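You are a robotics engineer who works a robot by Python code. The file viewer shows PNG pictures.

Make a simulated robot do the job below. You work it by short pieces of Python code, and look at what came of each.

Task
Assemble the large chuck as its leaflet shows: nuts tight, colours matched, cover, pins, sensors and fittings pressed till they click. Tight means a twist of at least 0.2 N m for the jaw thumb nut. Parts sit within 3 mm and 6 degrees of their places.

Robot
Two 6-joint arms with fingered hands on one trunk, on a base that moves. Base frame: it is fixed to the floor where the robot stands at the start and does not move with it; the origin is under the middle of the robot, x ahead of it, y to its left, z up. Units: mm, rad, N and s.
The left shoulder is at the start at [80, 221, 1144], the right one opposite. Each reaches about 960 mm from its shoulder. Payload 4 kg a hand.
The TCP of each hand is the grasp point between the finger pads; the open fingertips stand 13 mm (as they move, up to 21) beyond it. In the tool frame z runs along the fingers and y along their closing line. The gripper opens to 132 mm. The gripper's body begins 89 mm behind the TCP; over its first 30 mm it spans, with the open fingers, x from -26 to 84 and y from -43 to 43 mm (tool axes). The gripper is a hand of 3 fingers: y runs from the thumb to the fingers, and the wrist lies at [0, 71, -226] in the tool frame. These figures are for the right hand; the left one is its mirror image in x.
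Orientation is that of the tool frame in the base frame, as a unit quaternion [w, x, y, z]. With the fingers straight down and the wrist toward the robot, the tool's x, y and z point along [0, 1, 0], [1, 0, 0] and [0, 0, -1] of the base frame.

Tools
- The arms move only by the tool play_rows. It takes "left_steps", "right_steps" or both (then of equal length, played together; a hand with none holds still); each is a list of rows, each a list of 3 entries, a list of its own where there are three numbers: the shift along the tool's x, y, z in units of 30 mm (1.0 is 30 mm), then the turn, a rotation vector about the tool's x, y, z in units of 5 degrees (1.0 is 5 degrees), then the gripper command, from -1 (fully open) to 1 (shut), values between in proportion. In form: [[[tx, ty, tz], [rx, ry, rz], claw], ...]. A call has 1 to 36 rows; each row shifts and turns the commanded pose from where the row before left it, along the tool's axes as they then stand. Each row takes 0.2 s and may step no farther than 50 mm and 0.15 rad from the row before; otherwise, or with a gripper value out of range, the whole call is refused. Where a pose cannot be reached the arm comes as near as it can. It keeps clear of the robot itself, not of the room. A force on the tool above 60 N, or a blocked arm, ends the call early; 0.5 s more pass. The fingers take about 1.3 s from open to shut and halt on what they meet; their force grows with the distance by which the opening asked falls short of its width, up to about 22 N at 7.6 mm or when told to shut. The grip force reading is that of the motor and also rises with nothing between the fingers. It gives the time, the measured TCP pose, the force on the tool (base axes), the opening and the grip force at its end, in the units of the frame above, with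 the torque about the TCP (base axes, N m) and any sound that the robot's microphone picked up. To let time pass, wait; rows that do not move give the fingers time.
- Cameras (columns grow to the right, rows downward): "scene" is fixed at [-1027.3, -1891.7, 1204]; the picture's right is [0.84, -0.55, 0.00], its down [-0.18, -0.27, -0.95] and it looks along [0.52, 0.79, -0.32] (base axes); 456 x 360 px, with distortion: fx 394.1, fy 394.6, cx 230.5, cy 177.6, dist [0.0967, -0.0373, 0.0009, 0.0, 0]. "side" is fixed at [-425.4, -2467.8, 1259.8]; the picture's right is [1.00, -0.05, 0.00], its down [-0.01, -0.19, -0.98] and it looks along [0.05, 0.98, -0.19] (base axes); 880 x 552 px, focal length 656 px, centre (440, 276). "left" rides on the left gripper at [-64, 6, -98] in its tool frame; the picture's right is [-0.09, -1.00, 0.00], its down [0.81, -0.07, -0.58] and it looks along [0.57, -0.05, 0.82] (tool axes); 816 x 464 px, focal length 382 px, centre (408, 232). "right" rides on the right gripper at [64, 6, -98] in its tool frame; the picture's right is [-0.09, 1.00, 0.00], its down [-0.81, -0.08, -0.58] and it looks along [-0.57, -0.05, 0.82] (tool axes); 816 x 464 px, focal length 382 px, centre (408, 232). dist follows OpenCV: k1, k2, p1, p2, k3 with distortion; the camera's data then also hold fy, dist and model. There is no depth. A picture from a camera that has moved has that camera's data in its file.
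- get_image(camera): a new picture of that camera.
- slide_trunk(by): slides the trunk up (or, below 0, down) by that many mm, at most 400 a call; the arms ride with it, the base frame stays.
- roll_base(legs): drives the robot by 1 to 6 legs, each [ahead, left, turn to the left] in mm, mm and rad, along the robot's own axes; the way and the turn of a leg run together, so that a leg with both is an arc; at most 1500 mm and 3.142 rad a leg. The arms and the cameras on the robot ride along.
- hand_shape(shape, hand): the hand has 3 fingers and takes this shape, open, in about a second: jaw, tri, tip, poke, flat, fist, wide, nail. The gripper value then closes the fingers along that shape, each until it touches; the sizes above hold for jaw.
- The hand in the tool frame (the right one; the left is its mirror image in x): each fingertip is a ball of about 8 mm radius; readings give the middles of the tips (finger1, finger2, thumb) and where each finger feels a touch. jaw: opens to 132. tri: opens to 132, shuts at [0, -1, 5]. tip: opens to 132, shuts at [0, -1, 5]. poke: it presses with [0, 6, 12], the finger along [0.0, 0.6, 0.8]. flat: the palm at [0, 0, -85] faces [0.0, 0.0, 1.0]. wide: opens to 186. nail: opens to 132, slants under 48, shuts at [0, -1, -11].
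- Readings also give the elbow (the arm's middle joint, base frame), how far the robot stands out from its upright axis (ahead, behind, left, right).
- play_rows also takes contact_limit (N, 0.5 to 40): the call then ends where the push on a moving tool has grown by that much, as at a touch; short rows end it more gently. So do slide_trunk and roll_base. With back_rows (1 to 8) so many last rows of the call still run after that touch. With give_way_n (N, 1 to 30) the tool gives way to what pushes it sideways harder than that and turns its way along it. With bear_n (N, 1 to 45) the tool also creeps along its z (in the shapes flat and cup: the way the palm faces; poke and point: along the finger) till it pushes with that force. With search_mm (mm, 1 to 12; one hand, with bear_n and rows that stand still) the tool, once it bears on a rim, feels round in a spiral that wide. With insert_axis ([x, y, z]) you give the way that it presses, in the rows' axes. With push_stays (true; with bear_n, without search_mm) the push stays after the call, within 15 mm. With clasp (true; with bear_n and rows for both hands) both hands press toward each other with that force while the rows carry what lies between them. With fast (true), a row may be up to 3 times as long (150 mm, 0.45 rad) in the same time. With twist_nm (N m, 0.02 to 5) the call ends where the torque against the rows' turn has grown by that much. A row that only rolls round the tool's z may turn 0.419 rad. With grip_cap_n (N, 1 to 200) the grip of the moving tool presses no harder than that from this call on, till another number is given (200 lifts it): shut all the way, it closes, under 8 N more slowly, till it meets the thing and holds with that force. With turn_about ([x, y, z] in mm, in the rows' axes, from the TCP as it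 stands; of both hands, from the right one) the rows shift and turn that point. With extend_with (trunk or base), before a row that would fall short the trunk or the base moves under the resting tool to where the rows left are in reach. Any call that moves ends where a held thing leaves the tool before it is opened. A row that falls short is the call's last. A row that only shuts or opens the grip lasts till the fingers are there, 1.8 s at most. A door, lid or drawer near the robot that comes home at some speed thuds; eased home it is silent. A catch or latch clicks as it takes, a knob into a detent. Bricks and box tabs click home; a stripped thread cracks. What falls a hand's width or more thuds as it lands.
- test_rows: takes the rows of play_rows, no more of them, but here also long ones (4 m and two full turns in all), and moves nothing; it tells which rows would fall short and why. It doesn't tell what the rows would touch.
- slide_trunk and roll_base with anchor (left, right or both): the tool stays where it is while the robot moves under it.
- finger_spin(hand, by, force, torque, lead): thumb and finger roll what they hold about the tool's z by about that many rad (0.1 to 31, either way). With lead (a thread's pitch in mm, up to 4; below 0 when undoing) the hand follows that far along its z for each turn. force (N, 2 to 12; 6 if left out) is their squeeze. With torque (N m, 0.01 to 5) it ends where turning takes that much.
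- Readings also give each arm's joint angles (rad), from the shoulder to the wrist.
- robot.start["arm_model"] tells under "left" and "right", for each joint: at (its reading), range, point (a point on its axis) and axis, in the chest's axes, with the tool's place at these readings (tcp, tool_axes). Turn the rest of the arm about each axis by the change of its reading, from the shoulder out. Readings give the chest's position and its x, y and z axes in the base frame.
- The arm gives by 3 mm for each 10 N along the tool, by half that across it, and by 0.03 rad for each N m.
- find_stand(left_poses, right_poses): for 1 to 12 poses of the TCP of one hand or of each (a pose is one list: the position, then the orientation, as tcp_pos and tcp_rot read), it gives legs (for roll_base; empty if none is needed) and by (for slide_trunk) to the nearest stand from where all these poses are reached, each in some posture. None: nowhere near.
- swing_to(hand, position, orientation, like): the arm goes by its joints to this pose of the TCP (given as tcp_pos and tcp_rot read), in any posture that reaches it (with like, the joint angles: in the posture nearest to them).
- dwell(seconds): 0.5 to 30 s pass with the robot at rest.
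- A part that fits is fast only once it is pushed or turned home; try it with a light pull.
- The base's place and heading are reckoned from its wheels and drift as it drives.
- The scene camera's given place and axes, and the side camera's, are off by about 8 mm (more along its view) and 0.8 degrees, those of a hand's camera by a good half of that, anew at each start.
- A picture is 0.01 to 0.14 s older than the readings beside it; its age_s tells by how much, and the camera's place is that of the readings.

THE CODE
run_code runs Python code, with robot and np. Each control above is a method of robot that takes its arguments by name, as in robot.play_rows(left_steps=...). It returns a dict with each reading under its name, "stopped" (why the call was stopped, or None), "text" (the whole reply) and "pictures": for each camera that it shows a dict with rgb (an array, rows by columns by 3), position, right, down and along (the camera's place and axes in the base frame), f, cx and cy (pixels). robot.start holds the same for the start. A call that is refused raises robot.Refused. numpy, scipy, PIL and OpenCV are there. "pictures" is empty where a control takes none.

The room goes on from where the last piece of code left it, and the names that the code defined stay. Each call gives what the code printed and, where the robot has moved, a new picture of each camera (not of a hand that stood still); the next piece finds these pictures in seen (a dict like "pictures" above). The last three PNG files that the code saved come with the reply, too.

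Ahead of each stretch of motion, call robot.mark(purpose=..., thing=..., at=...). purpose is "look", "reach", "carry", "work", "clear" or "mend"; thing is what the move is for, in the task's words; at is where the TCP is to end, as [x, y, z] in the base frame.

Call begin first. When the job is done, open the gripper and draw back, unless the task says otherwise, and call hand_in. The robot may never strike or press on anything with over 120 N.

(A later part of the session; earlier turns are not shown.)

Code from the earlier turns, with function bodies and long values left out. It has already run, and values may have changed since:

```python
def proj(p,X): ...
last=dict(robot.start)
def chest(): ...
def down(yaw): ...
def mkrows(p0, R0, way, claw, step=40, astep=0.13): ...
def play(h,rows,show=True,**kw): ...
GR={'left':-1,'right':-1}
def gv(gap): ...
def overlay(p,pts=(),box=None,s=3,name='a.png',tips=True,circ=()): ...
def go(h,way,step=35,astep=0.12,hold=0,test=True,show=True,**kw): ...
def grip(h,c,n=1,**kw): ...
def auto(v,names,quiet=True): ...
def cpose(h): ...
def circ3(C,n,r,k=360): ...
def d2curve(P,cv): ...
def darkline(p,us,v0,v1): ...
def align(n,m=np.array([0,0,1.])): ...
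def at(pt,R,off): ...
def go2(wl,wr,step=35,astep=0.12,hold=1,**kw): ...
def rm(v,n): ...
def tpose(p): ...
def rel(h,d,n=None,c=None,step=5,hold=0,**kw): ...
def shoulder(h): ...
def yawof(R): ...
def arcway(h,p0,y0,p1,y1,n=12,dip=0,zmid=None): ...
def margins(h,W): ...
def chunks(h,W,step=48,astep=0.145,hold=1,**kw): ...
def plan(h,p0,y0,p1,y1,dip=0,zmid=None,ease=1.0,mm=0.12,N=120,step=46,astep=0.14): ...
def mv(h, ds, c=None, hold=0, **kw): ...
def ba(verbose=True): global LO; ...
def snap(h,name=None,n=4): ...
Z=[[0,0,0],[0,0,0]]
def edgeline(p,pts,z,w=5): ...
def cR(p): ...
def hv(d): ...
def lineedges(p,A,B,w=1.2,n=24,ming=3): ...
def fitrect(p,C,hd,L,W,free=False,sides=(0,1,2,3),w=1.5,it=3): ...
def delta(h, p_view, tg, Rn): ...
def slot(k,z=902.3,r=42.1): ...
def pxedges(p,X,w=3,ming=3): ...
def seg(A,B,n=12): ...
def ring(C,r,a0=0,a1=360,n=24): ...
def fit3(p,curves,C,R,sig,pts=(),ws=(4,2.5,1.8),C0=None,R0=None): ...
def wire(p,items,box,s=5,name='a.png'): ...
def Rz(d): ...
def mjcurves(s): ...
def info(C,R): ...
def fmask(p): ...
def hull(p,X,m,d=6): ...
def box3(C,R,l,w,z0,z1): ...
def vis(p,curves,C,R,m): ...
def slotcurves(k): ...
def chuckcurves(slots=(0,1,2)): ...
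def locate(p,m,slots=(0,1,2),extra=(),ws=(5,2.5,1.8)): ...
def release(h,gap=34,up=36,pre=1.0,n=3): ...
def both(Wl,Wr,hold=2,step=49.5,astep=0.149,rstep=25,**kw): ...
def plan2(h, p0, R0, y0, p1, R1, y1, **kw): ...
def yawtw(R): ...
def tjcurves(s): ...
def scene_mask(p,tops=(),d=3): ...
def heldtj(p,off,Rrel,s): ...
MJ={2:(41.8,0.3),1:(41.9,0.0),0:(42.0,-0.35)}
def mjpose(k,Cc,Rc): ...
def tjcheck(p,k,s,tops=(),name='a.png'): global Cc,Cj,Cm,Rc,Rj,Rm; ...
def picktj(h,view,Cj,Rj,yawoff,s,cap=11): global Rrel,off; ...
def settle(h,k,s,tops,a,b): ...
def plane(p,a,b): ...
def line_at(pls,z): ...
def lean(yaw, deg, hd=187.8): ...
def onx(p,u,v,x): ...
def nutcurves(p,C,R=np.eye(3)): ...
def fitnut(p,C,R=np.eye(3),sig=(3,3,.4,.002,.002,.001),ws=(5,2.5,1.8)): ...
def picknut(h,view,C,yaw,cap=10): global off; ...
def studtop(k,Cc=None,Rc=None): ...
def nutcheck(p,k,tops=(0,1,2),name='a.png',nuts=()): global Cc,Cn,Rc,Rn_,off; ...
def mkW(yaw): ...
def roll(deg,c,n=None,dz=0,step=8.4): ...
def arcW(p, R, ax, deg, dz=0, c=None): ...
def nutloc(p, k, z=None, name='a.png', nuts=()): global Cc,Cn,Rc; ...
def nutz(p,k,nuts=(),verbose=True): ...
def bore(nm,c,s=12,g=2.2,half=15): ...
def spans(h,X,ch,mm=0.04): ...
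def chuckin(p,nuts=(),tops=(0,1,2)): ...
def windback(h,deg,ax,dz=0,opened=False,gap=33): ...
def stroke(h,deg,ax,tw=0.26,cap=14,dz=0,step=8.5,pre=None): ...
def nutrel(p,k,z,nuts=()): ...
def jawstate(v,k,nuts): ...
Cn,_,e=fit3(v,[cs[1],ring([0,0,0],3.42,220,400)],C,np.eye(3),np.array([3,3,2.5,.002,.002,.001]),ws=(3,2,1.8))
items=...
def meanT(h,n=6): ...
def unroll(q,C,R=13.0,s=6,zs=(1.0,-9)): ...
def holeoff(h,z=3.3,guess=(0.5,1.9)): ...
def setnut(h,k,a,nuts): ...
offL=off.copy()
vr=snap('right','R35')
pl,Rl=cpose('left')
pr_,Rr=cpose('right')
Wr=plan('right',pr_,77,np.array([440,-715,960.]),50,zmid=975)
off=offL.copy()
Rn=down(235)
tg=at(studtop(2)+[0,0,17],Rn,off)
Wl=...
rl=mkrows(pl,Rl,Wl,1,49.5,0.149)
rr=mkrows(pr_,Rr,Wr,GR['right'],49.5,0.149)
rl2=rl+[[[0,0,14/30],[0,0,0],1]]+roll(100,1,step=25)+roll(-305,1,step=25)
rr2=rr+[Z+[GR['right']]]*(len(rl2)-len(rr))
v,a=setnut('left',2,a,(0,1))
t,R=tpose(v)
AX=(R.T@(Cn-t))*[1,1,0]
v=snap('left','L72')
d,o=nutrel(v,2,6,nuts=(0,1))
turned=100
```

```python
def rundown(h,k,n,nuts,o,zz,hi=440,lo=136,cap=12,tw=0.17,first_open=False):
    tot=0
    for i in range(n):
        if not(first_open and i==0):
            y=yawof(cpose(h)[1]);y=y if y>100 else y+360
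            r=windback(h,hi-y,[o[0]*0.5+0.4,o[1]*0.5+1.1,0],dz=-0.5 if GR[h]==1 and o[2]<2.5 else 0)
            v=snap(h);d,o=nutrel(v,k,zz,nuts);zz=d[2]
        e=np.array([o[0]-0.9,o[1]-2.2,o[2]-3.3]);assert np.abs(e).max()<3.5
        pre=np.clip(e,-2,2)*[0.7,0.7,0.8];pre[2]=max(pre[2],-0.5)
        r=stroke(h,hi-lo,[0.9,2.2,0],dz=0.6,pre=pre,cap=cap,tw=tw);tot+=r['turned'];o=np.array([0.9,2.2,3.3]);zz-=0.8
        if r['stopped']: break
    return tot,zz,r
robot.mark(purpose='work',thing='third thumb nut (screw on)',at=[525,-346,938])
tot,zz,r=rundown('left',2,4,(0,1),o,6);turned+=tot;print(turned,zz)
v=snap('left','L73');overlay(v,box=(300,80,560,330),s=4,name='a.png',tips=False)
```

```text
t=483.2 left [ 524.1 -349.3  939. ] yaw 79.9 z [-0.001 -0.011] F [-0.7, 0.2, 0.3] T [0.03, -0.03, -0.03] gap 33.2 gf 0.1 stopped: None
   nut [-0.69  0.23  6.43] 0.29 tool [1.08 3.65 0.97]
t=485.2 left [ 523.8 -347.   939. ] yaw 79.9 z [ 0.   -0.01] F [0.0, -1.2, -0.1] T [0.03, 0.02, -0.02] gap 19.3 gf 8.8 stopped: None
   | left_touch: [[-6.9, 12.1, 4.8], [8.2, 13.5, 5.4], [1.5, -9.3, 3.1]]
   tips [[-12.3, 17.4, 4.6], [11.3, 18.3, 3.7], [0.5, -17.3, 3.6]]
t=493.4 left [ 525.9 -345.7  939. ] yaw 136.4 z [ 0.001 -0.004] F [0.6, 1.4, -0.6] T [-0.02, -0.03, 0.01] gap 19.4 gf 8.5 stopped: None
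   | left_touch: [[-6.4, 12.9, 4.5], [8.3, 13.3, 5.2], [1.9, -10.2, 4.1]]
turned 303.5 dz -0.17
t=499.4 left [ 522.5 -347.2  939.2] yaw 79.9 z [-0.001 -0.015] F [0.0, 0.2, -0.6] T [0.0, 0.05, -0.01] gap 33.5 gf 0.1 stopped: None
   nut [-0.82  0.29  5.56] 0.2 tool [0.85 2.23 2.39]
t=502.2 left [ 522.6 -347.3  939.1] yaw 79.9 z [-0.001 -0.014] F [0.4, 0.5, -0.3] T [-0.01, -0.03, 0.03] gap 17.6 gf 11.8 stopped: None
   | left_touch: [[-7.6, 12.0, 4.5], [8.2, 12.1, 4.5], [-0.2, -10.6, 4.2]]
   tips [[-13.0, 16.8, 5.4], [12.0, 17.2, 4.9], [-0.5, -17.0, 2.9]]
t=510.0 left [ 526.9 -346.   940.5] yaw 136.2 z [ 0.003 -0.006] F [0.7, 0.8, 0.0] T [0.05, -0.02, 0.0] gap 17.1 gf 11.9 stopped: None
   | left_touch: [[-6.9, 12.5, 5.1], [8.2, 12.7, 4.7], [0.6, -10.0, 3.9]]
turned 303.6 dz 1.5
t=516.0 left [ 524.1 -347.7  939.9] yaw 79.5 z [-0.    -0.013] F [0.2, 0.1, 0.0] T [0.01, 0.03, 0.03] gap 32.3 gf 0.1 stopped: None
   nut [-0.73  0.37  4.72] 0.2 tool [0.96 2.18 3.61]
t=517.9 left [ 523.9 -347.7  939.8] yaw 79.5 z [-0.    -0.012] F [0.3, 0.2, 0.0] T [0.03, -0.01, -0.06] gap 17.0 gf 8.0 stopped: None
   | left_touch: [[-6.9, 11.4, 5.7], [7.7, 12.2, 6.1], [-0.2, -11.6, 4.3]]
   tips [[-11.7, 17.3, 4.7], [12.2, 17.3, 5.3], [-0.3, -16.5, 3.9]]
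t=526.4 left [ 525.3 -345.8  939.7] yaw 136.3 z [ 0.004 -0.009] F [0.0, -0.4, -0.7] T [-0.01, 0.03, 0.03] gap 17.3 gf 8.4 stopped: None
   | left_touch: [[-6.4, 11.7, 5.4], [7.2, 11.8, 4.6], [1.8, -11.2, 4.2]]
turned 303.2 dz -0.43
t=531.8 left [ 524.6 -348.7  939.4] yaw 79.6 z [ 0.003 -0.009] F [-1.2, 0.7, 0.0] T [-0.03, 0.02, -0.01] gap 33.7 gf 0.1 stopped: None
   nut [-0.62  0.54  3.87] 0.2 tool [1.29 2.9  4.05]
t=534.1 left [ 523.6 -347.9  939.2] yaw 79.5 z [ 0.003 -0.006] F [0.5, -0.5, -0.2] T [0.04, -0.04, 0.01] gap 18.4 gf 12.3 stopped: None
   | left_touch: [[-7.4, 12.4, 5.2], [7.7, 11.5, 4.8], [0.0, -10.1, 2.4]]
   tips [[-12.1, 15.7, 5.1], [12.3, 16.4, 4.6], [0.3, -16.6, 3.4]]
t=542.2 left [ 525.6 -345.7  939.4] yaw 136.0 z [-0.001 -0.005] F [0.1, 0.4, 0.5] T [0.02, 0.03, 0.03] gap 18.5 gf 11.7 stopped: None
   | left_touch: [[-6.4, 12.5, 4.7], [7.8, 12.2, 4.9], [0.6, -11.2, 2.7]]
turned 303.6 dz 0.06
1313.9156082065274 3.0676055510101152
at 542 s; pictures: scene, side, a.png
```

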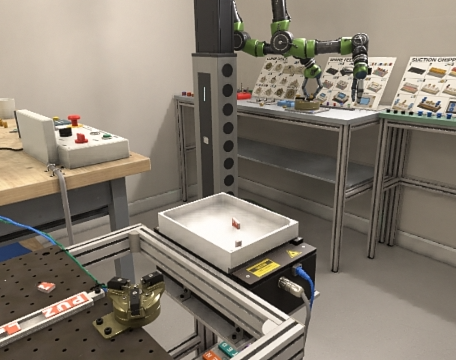

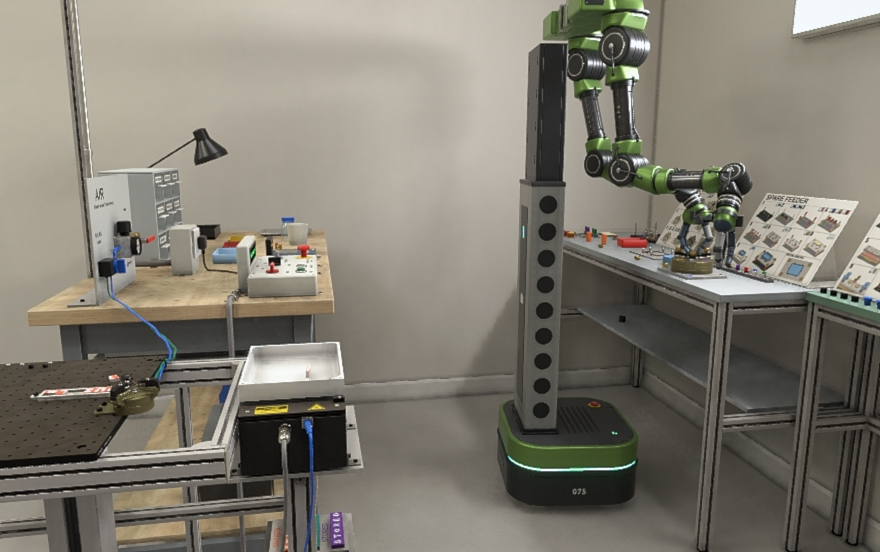

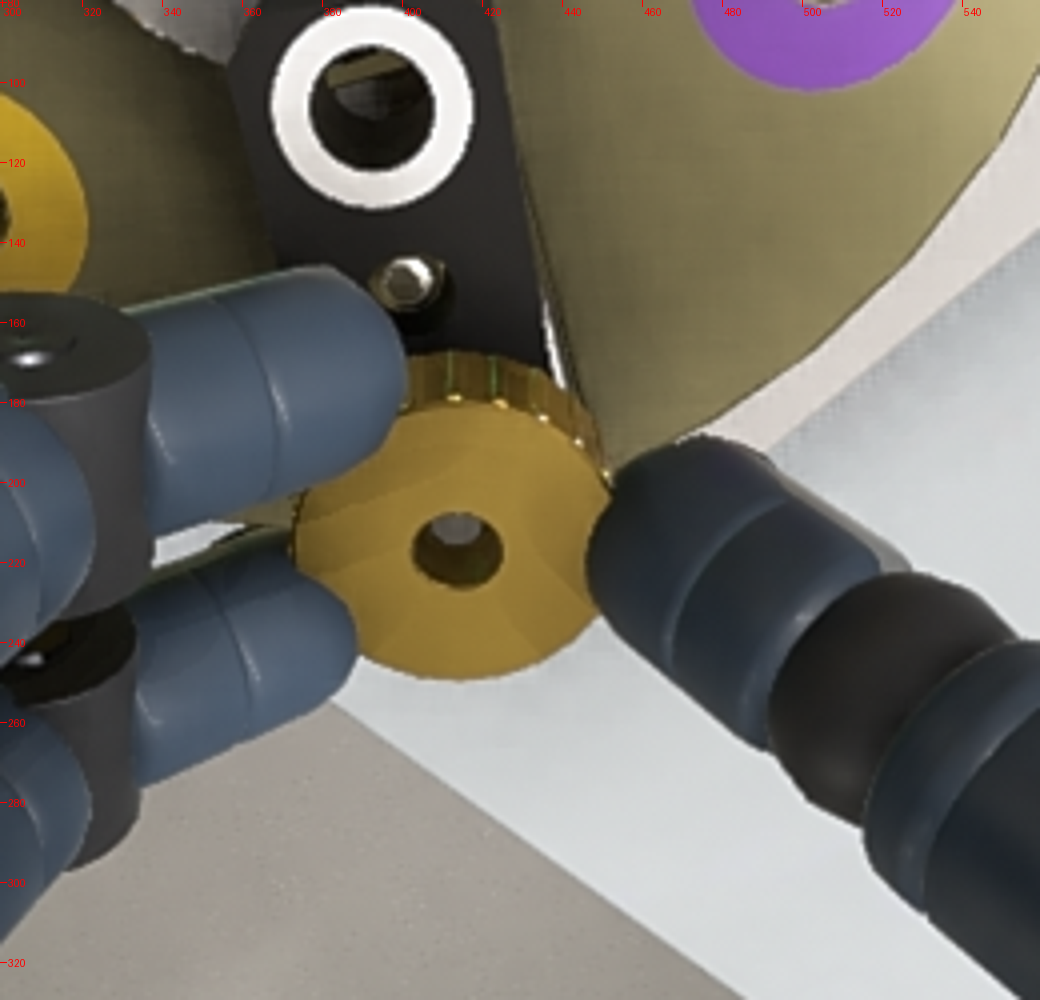

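```python
def finish(h,k,nuts,o,zz,fastdeg,hi=440,lo=136,opened=False):
    if not opened:
        y=yawof(cpose(h)[1]);y=y if y>100 else y+360
        windback(h,hi-y,[0.9,2.2,0]);v=snap(h);d,o=nutrel(v,k,zz,nuts);zz=d[2]
    e=np.array([o[0]-1.2,o[1]-2.2,o[2]-3.4]);assert np.abs(e).max()<3.5
    pre=np.clip(e,-2,2)*[0.8,0.7,0.8]
    play(h,[[(pre/30).tolist(),[0,0,0],gv(27)]],False);grip(h,1,n=4,grip_cap_n=22)
    y0=yawof(cpose(h)[1]);y0=y0 if y0>100 else y0+360;ax=[1.2,2.2,0]
    rows=(roll(fastdeg,1,dz=0.3) if fastdeg else [])+roll(y0-lo-fastdeg,1,dz=0.2,step=4)
    for i in range(0,len(rows),36):
        r=play(h,rows[i:i+36],turn_about=ax,twist_nm=0.12)
        if r['stopped']: break
    y=yawof(cpose(h)[1]);print('turned',(y0-y)%360,holeoff(h,guess=(1.2,2.2))[:2]);return r,zz
def snug(h,goal=0.26,n=6,step=4):
    for i in range(n):
        if last[h+'_ft_torque'][2]>goal+0.02: break
        y=yawof(cpose(h)[1])
        if h=='left' and 100<y<137: print('end of range');break
        r=play(h,roll(step,1,step=step),False,turn_about=[1.2,2.2,0]);ho=holeoff(h,guess=(1.2,2.2))
        print(i,'T',r[h+'_ft_torque'],'F',r[h+'_wrist_force'],'gf',r[h+'_finger_force'],ho[:2],round(yawof(cpose(h)[1]),1))
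        if r[h+'_ft_torque'][2]>goal or abs(ho[0][0]-1)>4: break
    T,F=meanT(h,2);print('held torque',T[:,2],F.mean(0),last[h+'_touch'])
robot.mark(purpose='work',thing='third thumb nut (screw on and tighten)',at=[525,-346,938])
r,zz=finish('left',2,(0,1),None,3.0,170)
if r['stopped']: snug('left')
v=snap('left','L74');overlay(v,box=(300,80,560,330),s=4,name='a.png',tips=False)
```

```text
t=547.9 left [ 524.5 -348.   940. ] yaw 80.0 z [-0.004 -0.01 ] F [0.2, 1.1, -0.4] T [-0.05, 0.01, 0.0] gap 33.7 gf 0.1 stopped: None
   nut [-0.83  0.13  3.05] 0.3 tool [0.76 1.61 4.85]
t=550.4 left [ 524.1 -346.6  938.4] yaw 79.9 z [-0.001 -0.01 ] F [0.0, -0.2, 0.1] T [0.02, 0.03, -0.02] gap 18.2 gf 18.5 stopped: None
   | left_touch: [[-6.6, 11.0, 5.3], [8.7, 12.0, 4.8], [-0.5, -10.4, 3.1]]
   tips [[-12.4, 14.7, 4.5], [12.0, 16.8, 4.7], [-0.4, -16.3, 3.1]]
t=557.6 left [ 523.1 -342.4  937.3] yaw 247.5 z [-0.001 -0.006] F [0.9, 0.0, 0.1] T [-0.01, -0.01, 0.04] gap 17.6 gf 22.1 stopped: stopped in row 28 (left hand): the torque grew by the amount asked; the commanded pose is now the measured one
   | left_touch: [[-7.4, 9.8, 3.5], [9.2, 12.0, 4.7], [1.5, -10.9, 3.2]]
turned 192.33013484757657 (array([3. , 1.8, 3.3]), 0.62)
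0 T [0.01, 0.0, 0.09] F [-1.0, -2.0, -0.5] gf 22.2 (array([-1. ,  2.9,  3.3]), 0.4) -116.0
1 T [0.02, 0.0, 0.14] F [-0.1, -2.9, -0.5] gf 21.5 (array([2.9, 1.9, 3.3]), 0.45) -119.7
2 T [0.0, -0.01, 0.19] F [-1.3, -2.8, 0.6] gf 22.3 (array([2.8, 1.9, 3.3]), 0.49) -123.9
3 T [-0.05, -0.02, 0.2] F [-2.3, -2.1, 0.0] gf 21.8 (array([2.8, 2. , 3.3]), 0.59) -127.8
4 T [-0.05, 0.01, 0.25] F [-2.7, -1.7, 1.0] gf 22.5 (array([2.7, 2. , 3.3]), 0.48) -131.8
5 T [-0.02, 0.04, 0.25] F [-1.2, -1.9, -0.7] gf 22.5 (array([2.9, 1.9, 3.3]), 0.4) -135.9
held torque [0.25 0.26] [ 0.  -2.6  1. ] [[-6.9, 10.1, 5.7], [7.8, 12.2, 4.6], [1.3, -11.1, 2.6]]
at 563 s; pictures: scene, left, side, a.png
```

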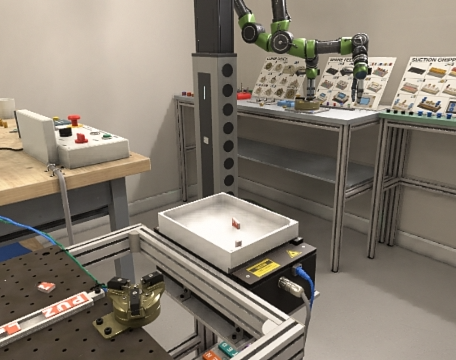

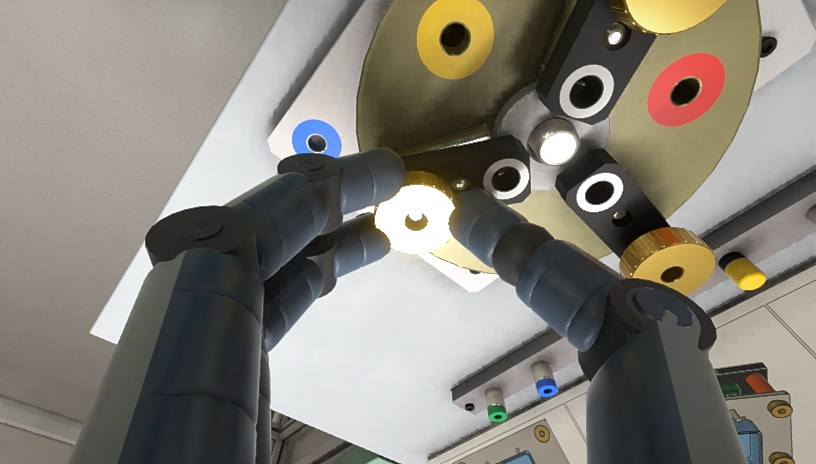

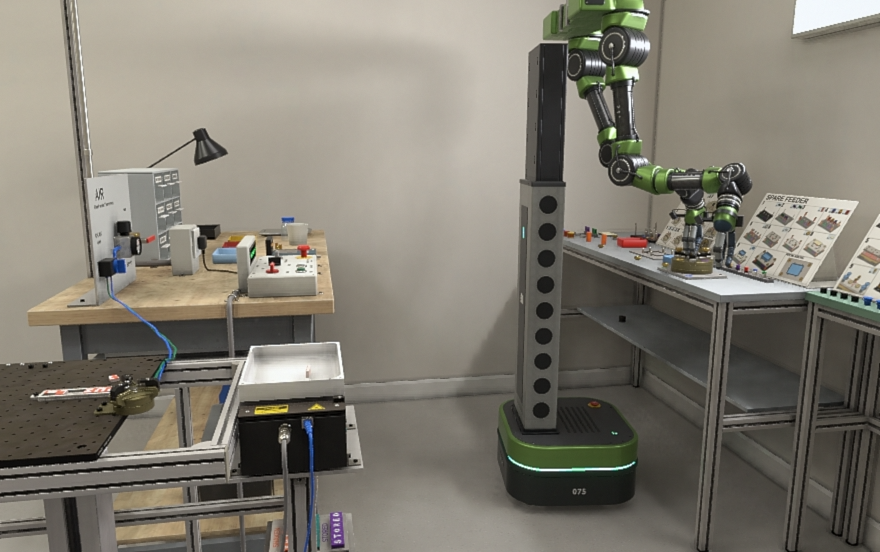

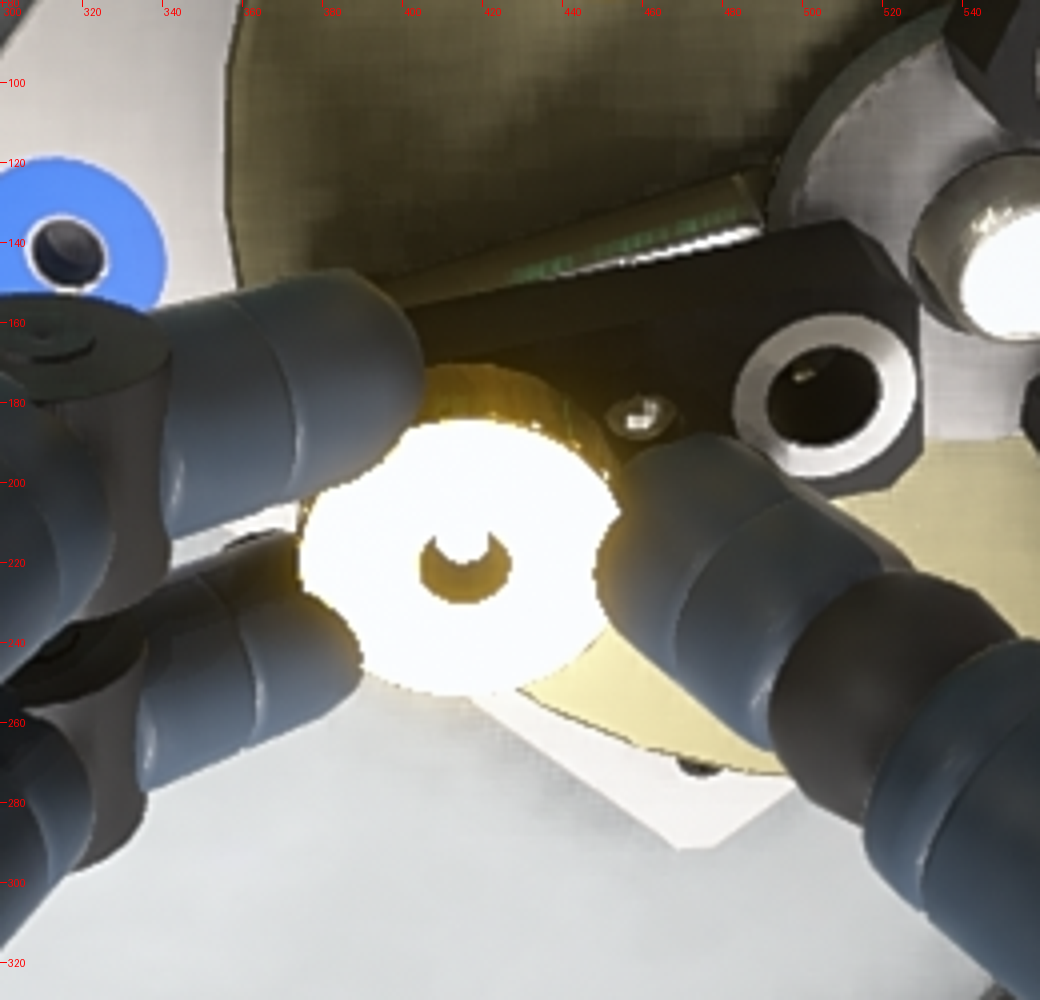

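```python
snug('left',goal=0.27,n=1)
robot.mark(purpose='clear',thing='third thumb nut',at=[523,-343,960])
g=gv(34);r=play('left',[Z+[g],Z+[g],[[0,0,-5/30],[0,0,0],g]]+[[[0,0,-9/30],[0,0,0],g]]*2);GR['left']=g
v=snap('left','L75');Cc,Rc,Rk=jawstate(v,2,[0,1,2]);d,o=nutrel(v,2,2,(0,1));print(Rk.T@d)
c=proj(v,Cc+Rk@[40,0,20]).round().astype(int);wire(v,[(items[0][0],Cc,Rk,'red')],(c[0]-100,c[1]-80,c[0]+100,c[1]+80),5,'a.png')
pl,Rl=cpose('left');y0=yawof(Rl)%360;NF=studtop(0)+[0.3,0,5.6]
print(spans('left',NF+[0,0,21],chest()),spans('left',NF+[0,0,3],chest()))
```

```text
0 T [-0.03, 0.03, 0.3] F [-1.4, -1.0, -0.9] gf 22.5 (array([2.7, 1.9, 3.3]), 0.46) -139.6
held torque [0.25 0.25] [-1.15 -1.55  0.2 ] [[-8.7, 9.7, 5.5], [7.9, 12.1, 4.0], [0.8, -11.2, 3.0]]
t=567.2 left [ 524.1 -342.8  961. ] yaw 219.9 z [ 0.001 -0.007] F [-0.7, -0.4, -0.3] T [-0.02, 0.01, -0.02] gap 35.5 gf 0.0 stopped: None
pin hole [19.03  2.24 20.  ] r 7.51 4.6
   nut [0.7  0.08 1.32] 0.41 tool [ 3.01  2.56 27.8 ]
[-0.334  0.624  1.318]
[[100, 124], [142, 280], [346, 457]] [[100, 124], [142, 457]]
at 567 s; pictures: scene, left, side, a.png
```

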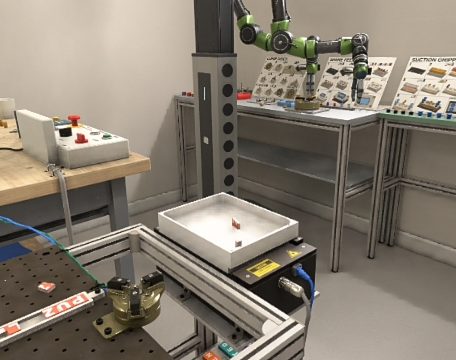

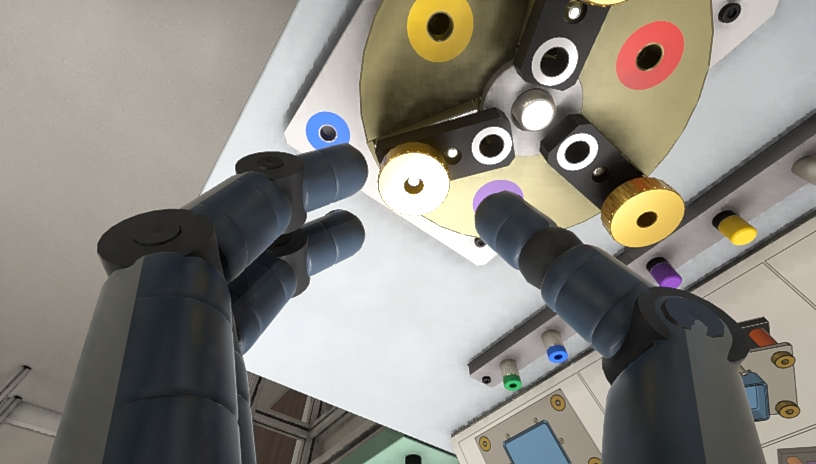

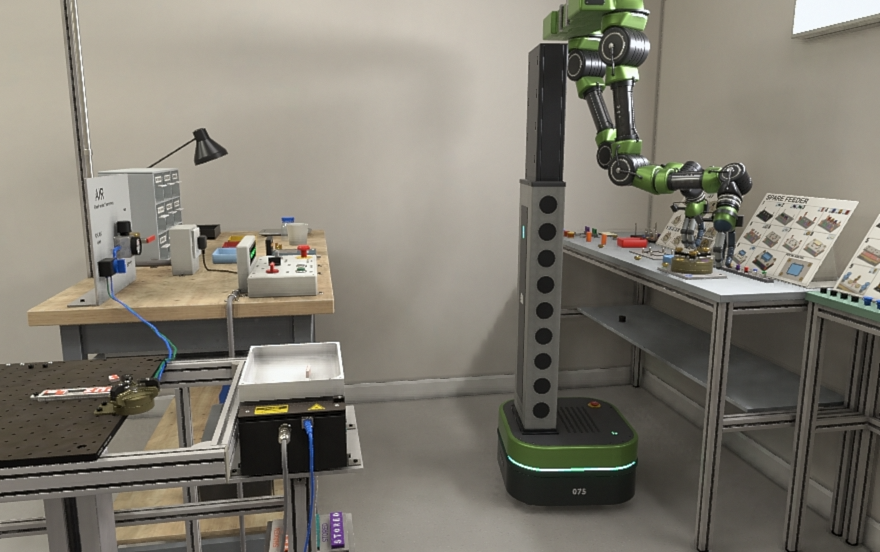

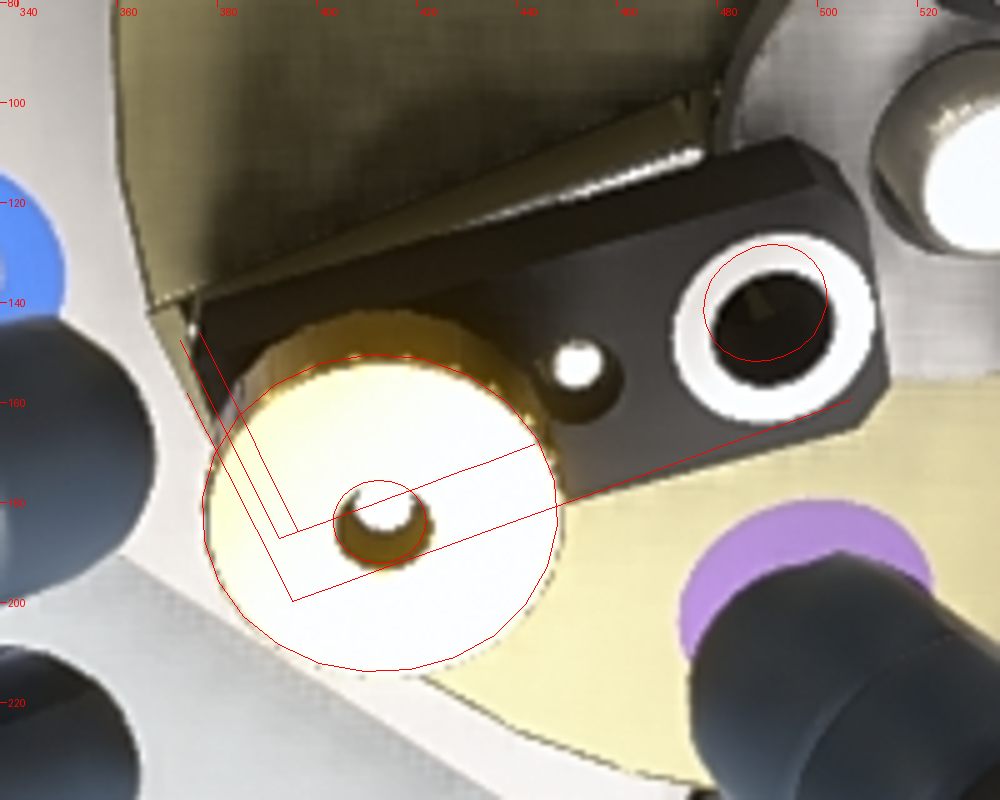

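```python
d,o=nutrel(v,0,5.4,(1,2));Cc,Rc=chuckin(v,[0,1,2]);NF=studtop(0,Cc,Rc)+[0,0,5.4];print(NF)
dl=pl-tpose(v)[0];Rn=down(270);tg=at(NF,Rn,[0.9,2.2,3.0])+dl;print(tg)
W=[(pl+(tg+[0,0,21]-pl)*s,down(y0+(262-y0)*s),gv(36)) for s in np.linspace(0,1,6)[1:]]+[(tg+[0,0,12],Rn,None,9)]
robot.mark(purpose='reach',thing='second thumb nut',at=tg.round().tolist())
r=go('left',W,astep=0.149,hold=1)
v=snap('left','L76');d,o=nutrel(v,0,5.4,(1,2));overlay(v,box=(300,80,560,330),s=4,name='a.png',tips=False)
```

```text
nut [1.3  0.35 5.63] 0.29 tool [  6.29 -85.61  23.18]
[ 592.229 -295.646  937.718]
[ 591.693 -291.075  940.294]
t=569.1 left [ 592.7 -290.8  952.1] yaw 269.9 z [ 0.003 -0.   ] F [-1.0, -0.6, -0.5] T [0.02, -0.02, -0.01] gap 37.1 gf 0.1 stopped: None
   nut [0.5  0.27 5.31] 0.21 tool [ 1.81  1.67 15.41]
at 569 s; pictures: scene, left, side, a.png
```

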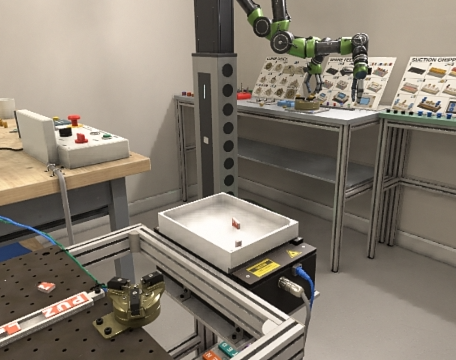

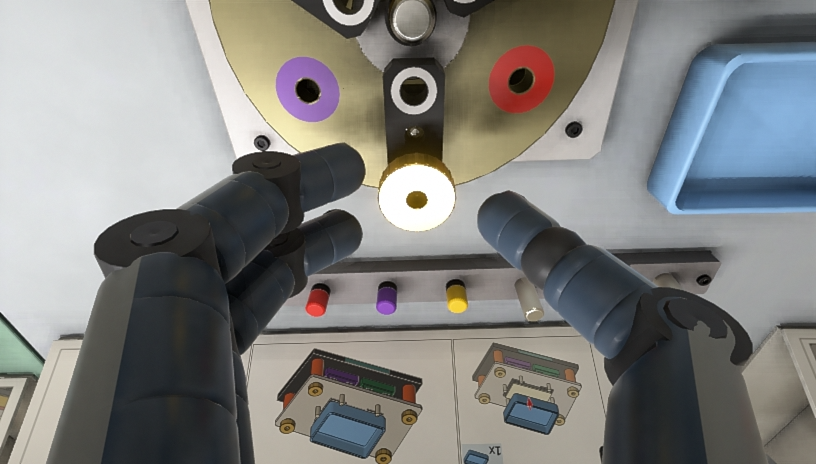

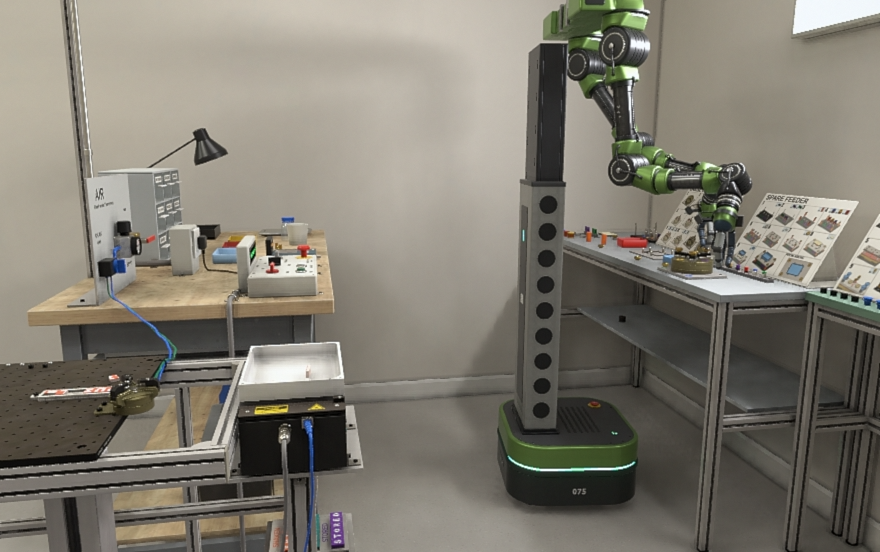

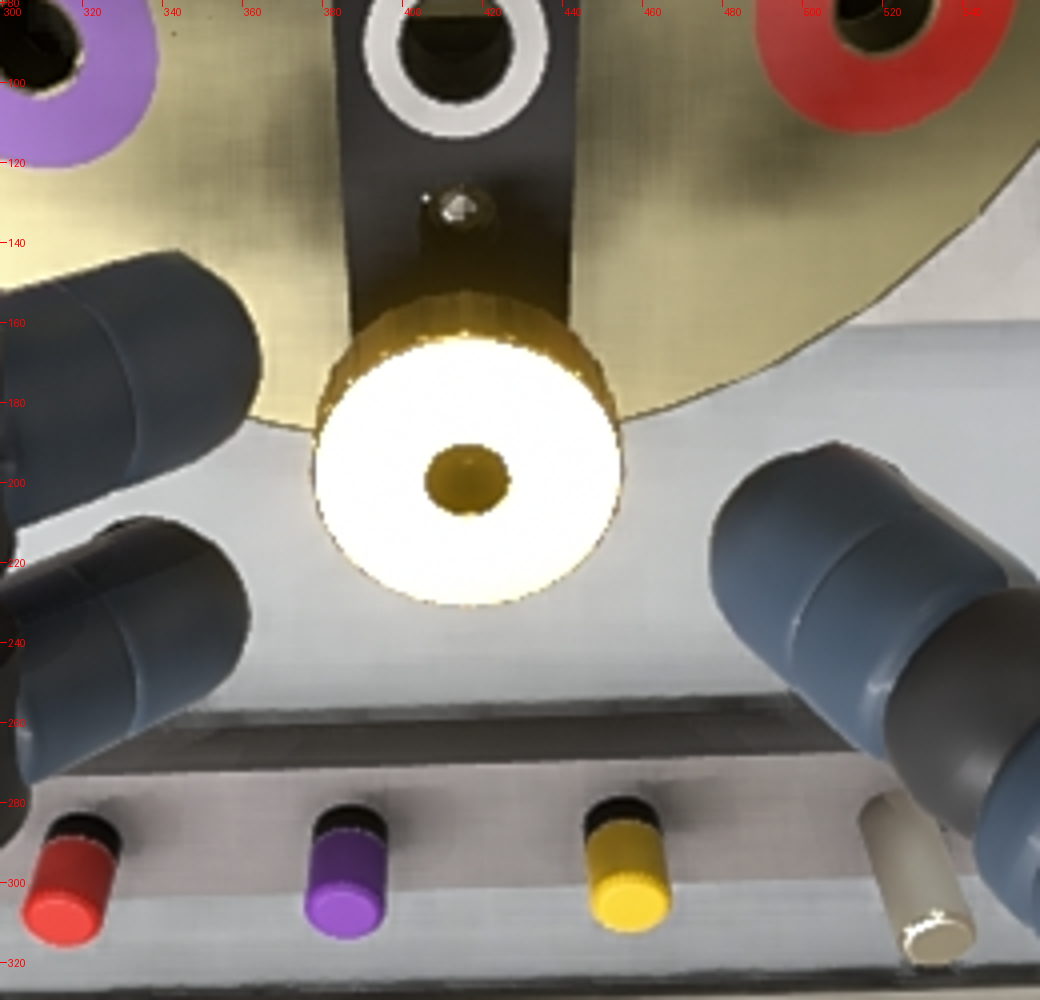

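```python
robot.mark(purpose='work',thing='second thumb nut (screw on)',at=[592,-293,939])
g=gv(35)
rows=[[[0.45/30,-0.25/30,6.1/30],[0,0,-8/5],g]]*2+roll(-159,g,step=17)+[Z+[g]]
print(robot.test_rows(left_steps=rows)['text'][:120])
r=play('left',rows,turn_about=[1.3,2,0],fast=True);GR['left']=g
v=snap('left');d,o=nutrel(v,0,5.3,(1,2))
tot,zz,r=rundown('left',0,4,(1,2),o,d[2],hi=445,lo=143,first_open=True);turned=95+tot;print(turned,zz)
v=snap('left','L77');overlay(v,box=(300,80,560,330),s=4,name='a.png',tips=False)
```

```text
every row is in reach
left fingertips at the last pose, as now bent (base frame): [[607.0, -266.0, 935.0], [583.0, -264.
t=572.0 left [ 595.8 -295.7  940.4] yaw 84.9 z [ 0.003 -0.002] F [-0.5, -0.1, 0.3] T [-0.03, 0.02, 0.02] gap 36.4 gf 0.1 stopped: None
   nut [-1.76  0.18  5.64] 0.36 tool [4.05 3.32 2.57]
t=573.7 left [ 593.9 -294.4  940.3] yaw 84.7 z [ 0.002 -0.002] F [0.4, 0.1, 0.0] T [-0.02, -0.01, 0.01] gap 23.7 gf 12.6 stopped: None
   | left_touch: [[-7.4, 10.4, 5.6], [8.2, 11.9, 4.5], [0.5, -10.9, 3.1]]
   tips [[-12.7, 16.6, 4.6], [11.8, 19.2, 5.1], [0.4, -19.5, 3.1]]
t=581.6 left [ 595.4 -292.1  940. ] yaw 143.0 z [0.007 0.   ] F [-0.2, 0.7, -0.1] T [0.04, 0.04, -0.04] gap 20.2 gf 12.5 stopped: None
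   | left_touch: [[-6.9, 11.3, 5.3], [9.1, 13.0, 5.0], [0.4, -8.9, 3.7]]
turned 301.7 dz -0.27
t=586.8 left [ 594.  -294.1  940.1] yaw 85.0 z [ 0.002 -0.003] F [-0.4, 0.0, -0.7] T [0.0, -0.02, -0.02] gap 33.4 gf 0.0 stopped: None
   nut [-1.51  0.12  5.01] 0.38 tool [2.55 2.26 3.09]
t=589.0 left [ 593.2 -293.7  940.2] yaw 84.9 z [ 0.002 -0.002] F [-0.7, 0.5, 0.5] T [-0.01, -0.04, -0.01] gap 19.7 gf 11.6 stopped: None
   | left_touch: [[-7.7, 12.1, 5.2], [8.3, 12.2, 4.8], [-0.4, -10.6, 3.1]]
   tips [[-11.8, 16.1, 5.2], [11.4, 16.6, 4.7], [0.2, -16.9, 2.3]]
t=596.9 left [ 594.3 -291.8  940. ] yaw 142.7 z [ 0. -0.] F [1.1, 0.7, 0.4] T [-0.01, 0.02, 0.03] gap 18.2 gf 12.0 stopped: None
   | left_touch: [[-7.0, 12.0, 4.4], [8.4, 11.7, 4.6], [1.4, -10.5, 4.1]]
turned 302.2 dz -0.58
t=602.2 left [ 592.6 -294.7  940.8] yaw 85.2 z [-0.    -0.005] F [0.5, -0.1, -0.4] T [0.01, 0.01, -0.02] gap 33.2 gf 0.1 stopped: None
   nut [-1.5   0.25  4.17] 0.26 tool [1.25 2.37 4.6 ]
t=604.0 left [ 592.3 -294.1  939.4] yaw 85.1 z [ 0.001 -0.003] F [0.3, 0.1, -0.4] T [0.03, 0.03, 0.01] gap 18.6 gf 12.0 stopped: None
   | left_touch: [[-7.6, 12.1, 4.5], [8.4, 11.5, 4.7], [-0.1, -10.4, 3.0]]
   tips [[-11.8, 16.9, 4.7], [12.3, 16.5, 5.1], [0.2, -16.9, 3.5]]
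t=611.8 left [ 594.1 -292.4  938.7] yaw 143.0 z [ 0.001 -0.006] F [-0.6, -0.3, 0.0] T [-0.02, -0.01, 0.06] gap 17.8 gf 11.7 stopped: None
   | left_touch: [[-6.7, 12.0, 4.7], [8.5, 12.2, 4.7], [1.4, -11.0, 3.2]]
turned 302.1 dz -1.11
t=617.2 left [ 592.8 -294.8  939.9] yaw 85.0 z [ 0.001 -0.006] F [0.1, -0.9, 0.3] T [0.0, 0.03, 0.0] gap 33.4 gf 0.0 stopped: None
   nut [-1.39 -0.01  3.52] 0.3 tool [0.97 2.08 4.14]
t=619.4 left [ 592.4 -293.4  938.2] yaw 84.9 z [ 0.001 -0.003] F [-0.5, 0.5, 0.3] T [0.03, -0.02, 0.0] gap 18.9 gf 11.4 stopped: None
   | left_touch: [[-7.9, 11.9, 5.7], [7.0, 11.5, 5.3], [-0.3, -9.4, 3.9]]
   tips [[-12.0, 17.0, 5.7], [11.9, 17.3, 4.1], [-0.1, -17.0, 3.4]]
t=627.2 left [ 594.2 -291.9  938.4] yaw 143.2 z [ 0.007 -0.002] F [-0.6, -0.7, -0.5] T [-0.02, 0.0, 0.03] gap 18.4 gf 12.4 stopped: None
   | left_touch: [[-6.5, 13.4, 5.3], [7.6, 12.0, 4.3], [0.9, -9.8, 4.0]]
turned 301.7 dz -0.28
1302.7527490612667 2.7176353155977724
at 627 s; pictures: scene, left, side, a.png
```

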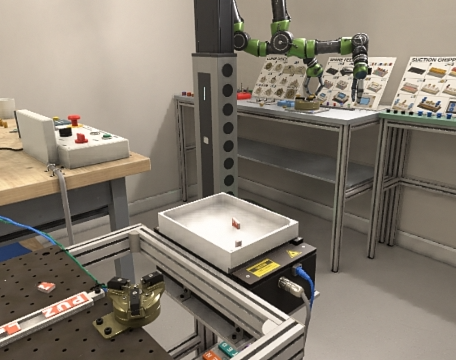

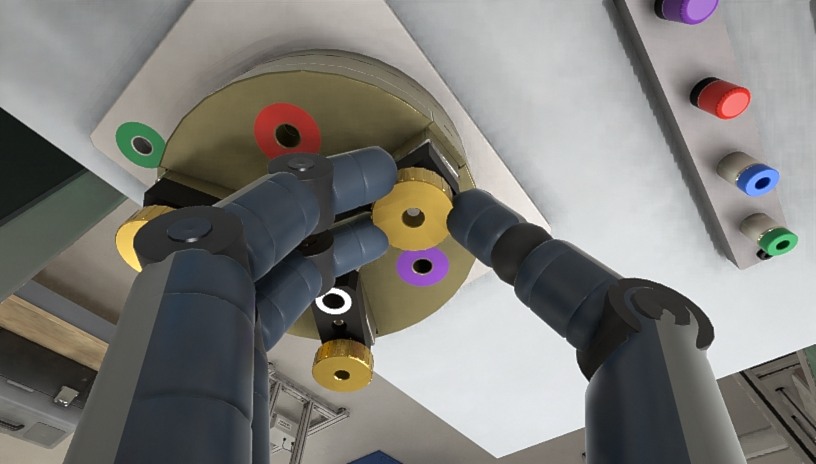

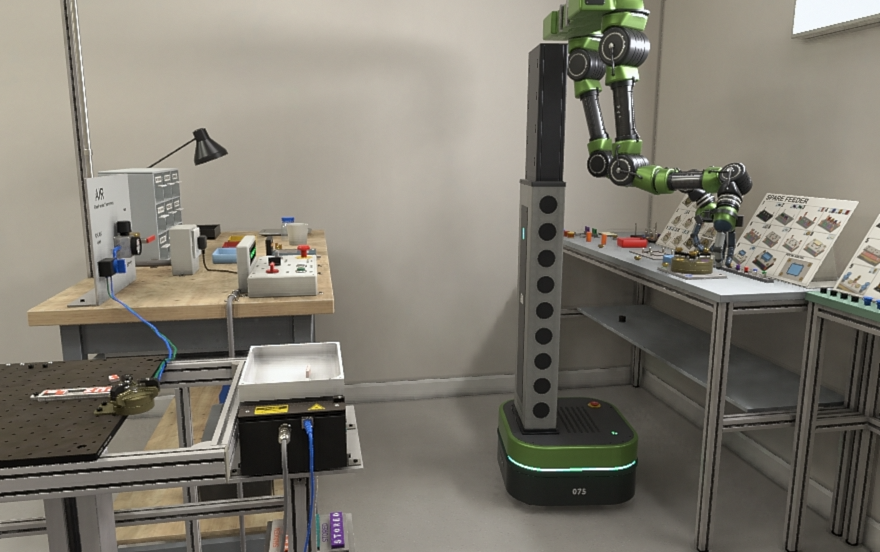

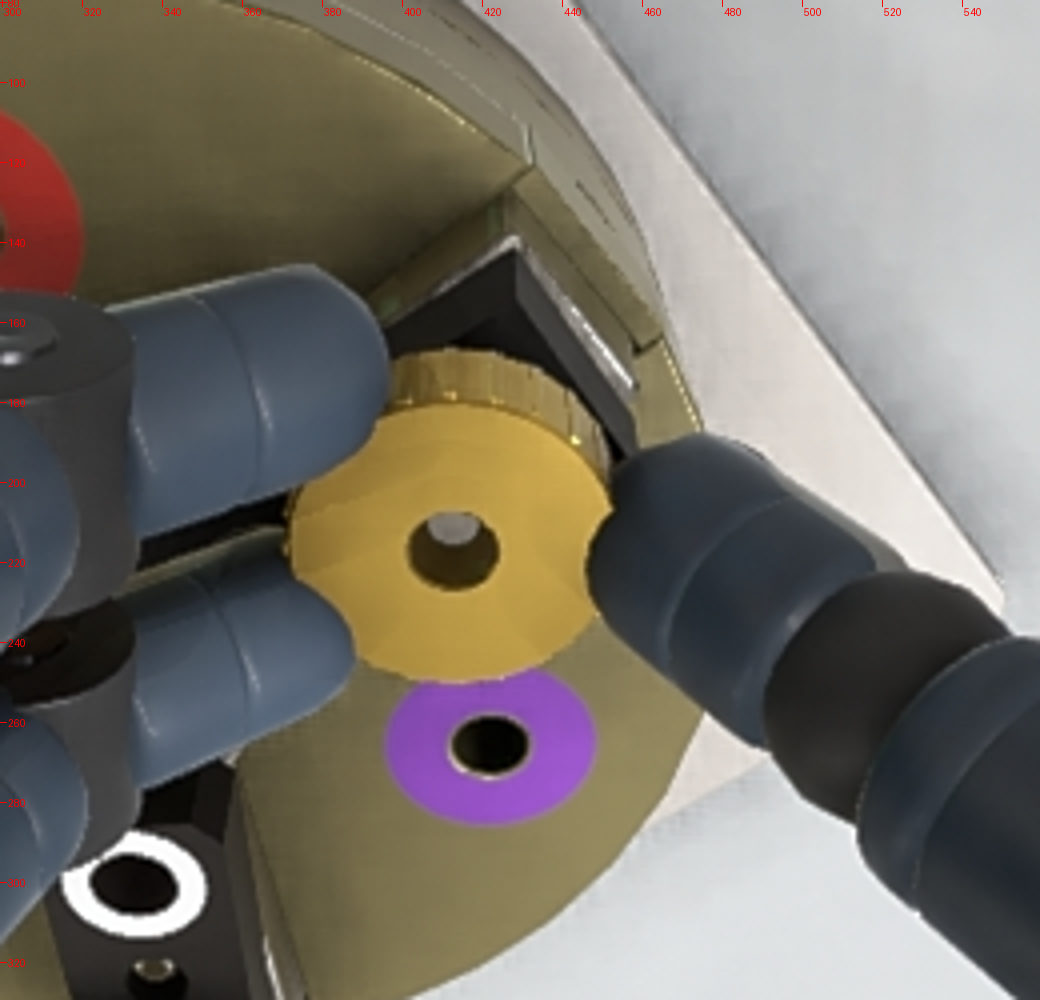

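```python
robot.mark(purpose='work',thing='second thumb nut (screw on and tighten)',at=[593,-293,938])
r,zz=finish('left',0,(1,2),None,2.7,136,hi=445,lo=143)
if r['stopped']: snug('left',goal=0.26,n=7,step=4.5)
v=snap('left','L78');overlay(v,box=(300,80,560,330),s=4,name='a.png',tips=False)
```

```text
t=632.6 left [ 592.9 -294.3  939.8] yaw 84.9 z [ 0.001 -0.008] F [0.2, 0.9, 0.2] T [-0.02, 0.02, -0.01] gap 33.3 gf 0.1 stopped: None
   nut [-1.4   0.26  2.41] 0.44 tool [1.88 2.32 4.73]
t=634.7 left [ 590.9 -294.3  937.7] yaw 84.7 z [ 0.    -0.006] F [-0.2, 0.9, -0.5] T [0.07, 0.03, 0.05] gap 18.6 gf 22.4 stopped: None
   | left_touch: [[-9.0, 12.8, 5.4], [9.7, 10.5, 4.4], [1.5, -10.9, 3.2]]
   tips [[-12.2, 16.5, 5.6], [12.1, 15.5, 4.9], [0.3, -16.6, 3.1]]
t=643.5 left [ 591.5 -290.1  937.2] yaw 234.4 z [-0.002  0.001] F [2.1, -2.6, -0.1] T [-0.02, -0.03, 0.14] gap 18.6 gf 21.8 stopped: stopped in row 36 (left hand): the torque grew by the amount asked; the commanded pose is now the measured one
   | left_touch: [[-7.2, 12.0, 4.6], [9.0, 10.4, 4.8], [0.6, -10.8, 3.2]]
turned 210.38707112365933 (array([1.5, 2.3, 3.3]), 0.56)
0 T [-0.03, -0.06, 0.2] F [1.8, -3.1, -0.1] gf 22.4 (array([1.5, 2.4, 3.3]), 0.15) -129.8
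1 T [0.01, -0.02, 0.05] F [2.8, -1.3, -0.1] gf 22.0 (array([3.2, 3. , 3.3]), 0.54) -134.2
2 T [-0.04, -0.01, 0.15] F [3.2, -2.7, -0.3] gf 22.7 (array([5.8, 2.5, 3.3]), 0.43) -138.9
held torque [0.15 0.14] [ 2.25 -2.4  -0.9 ] [[-8.3, 12.2, 5.5], [7.8, 9.1, 3.3], [-1.2, -10.6, 2.4]]
at 647 s; pictures: scene, left, side, a.png
```

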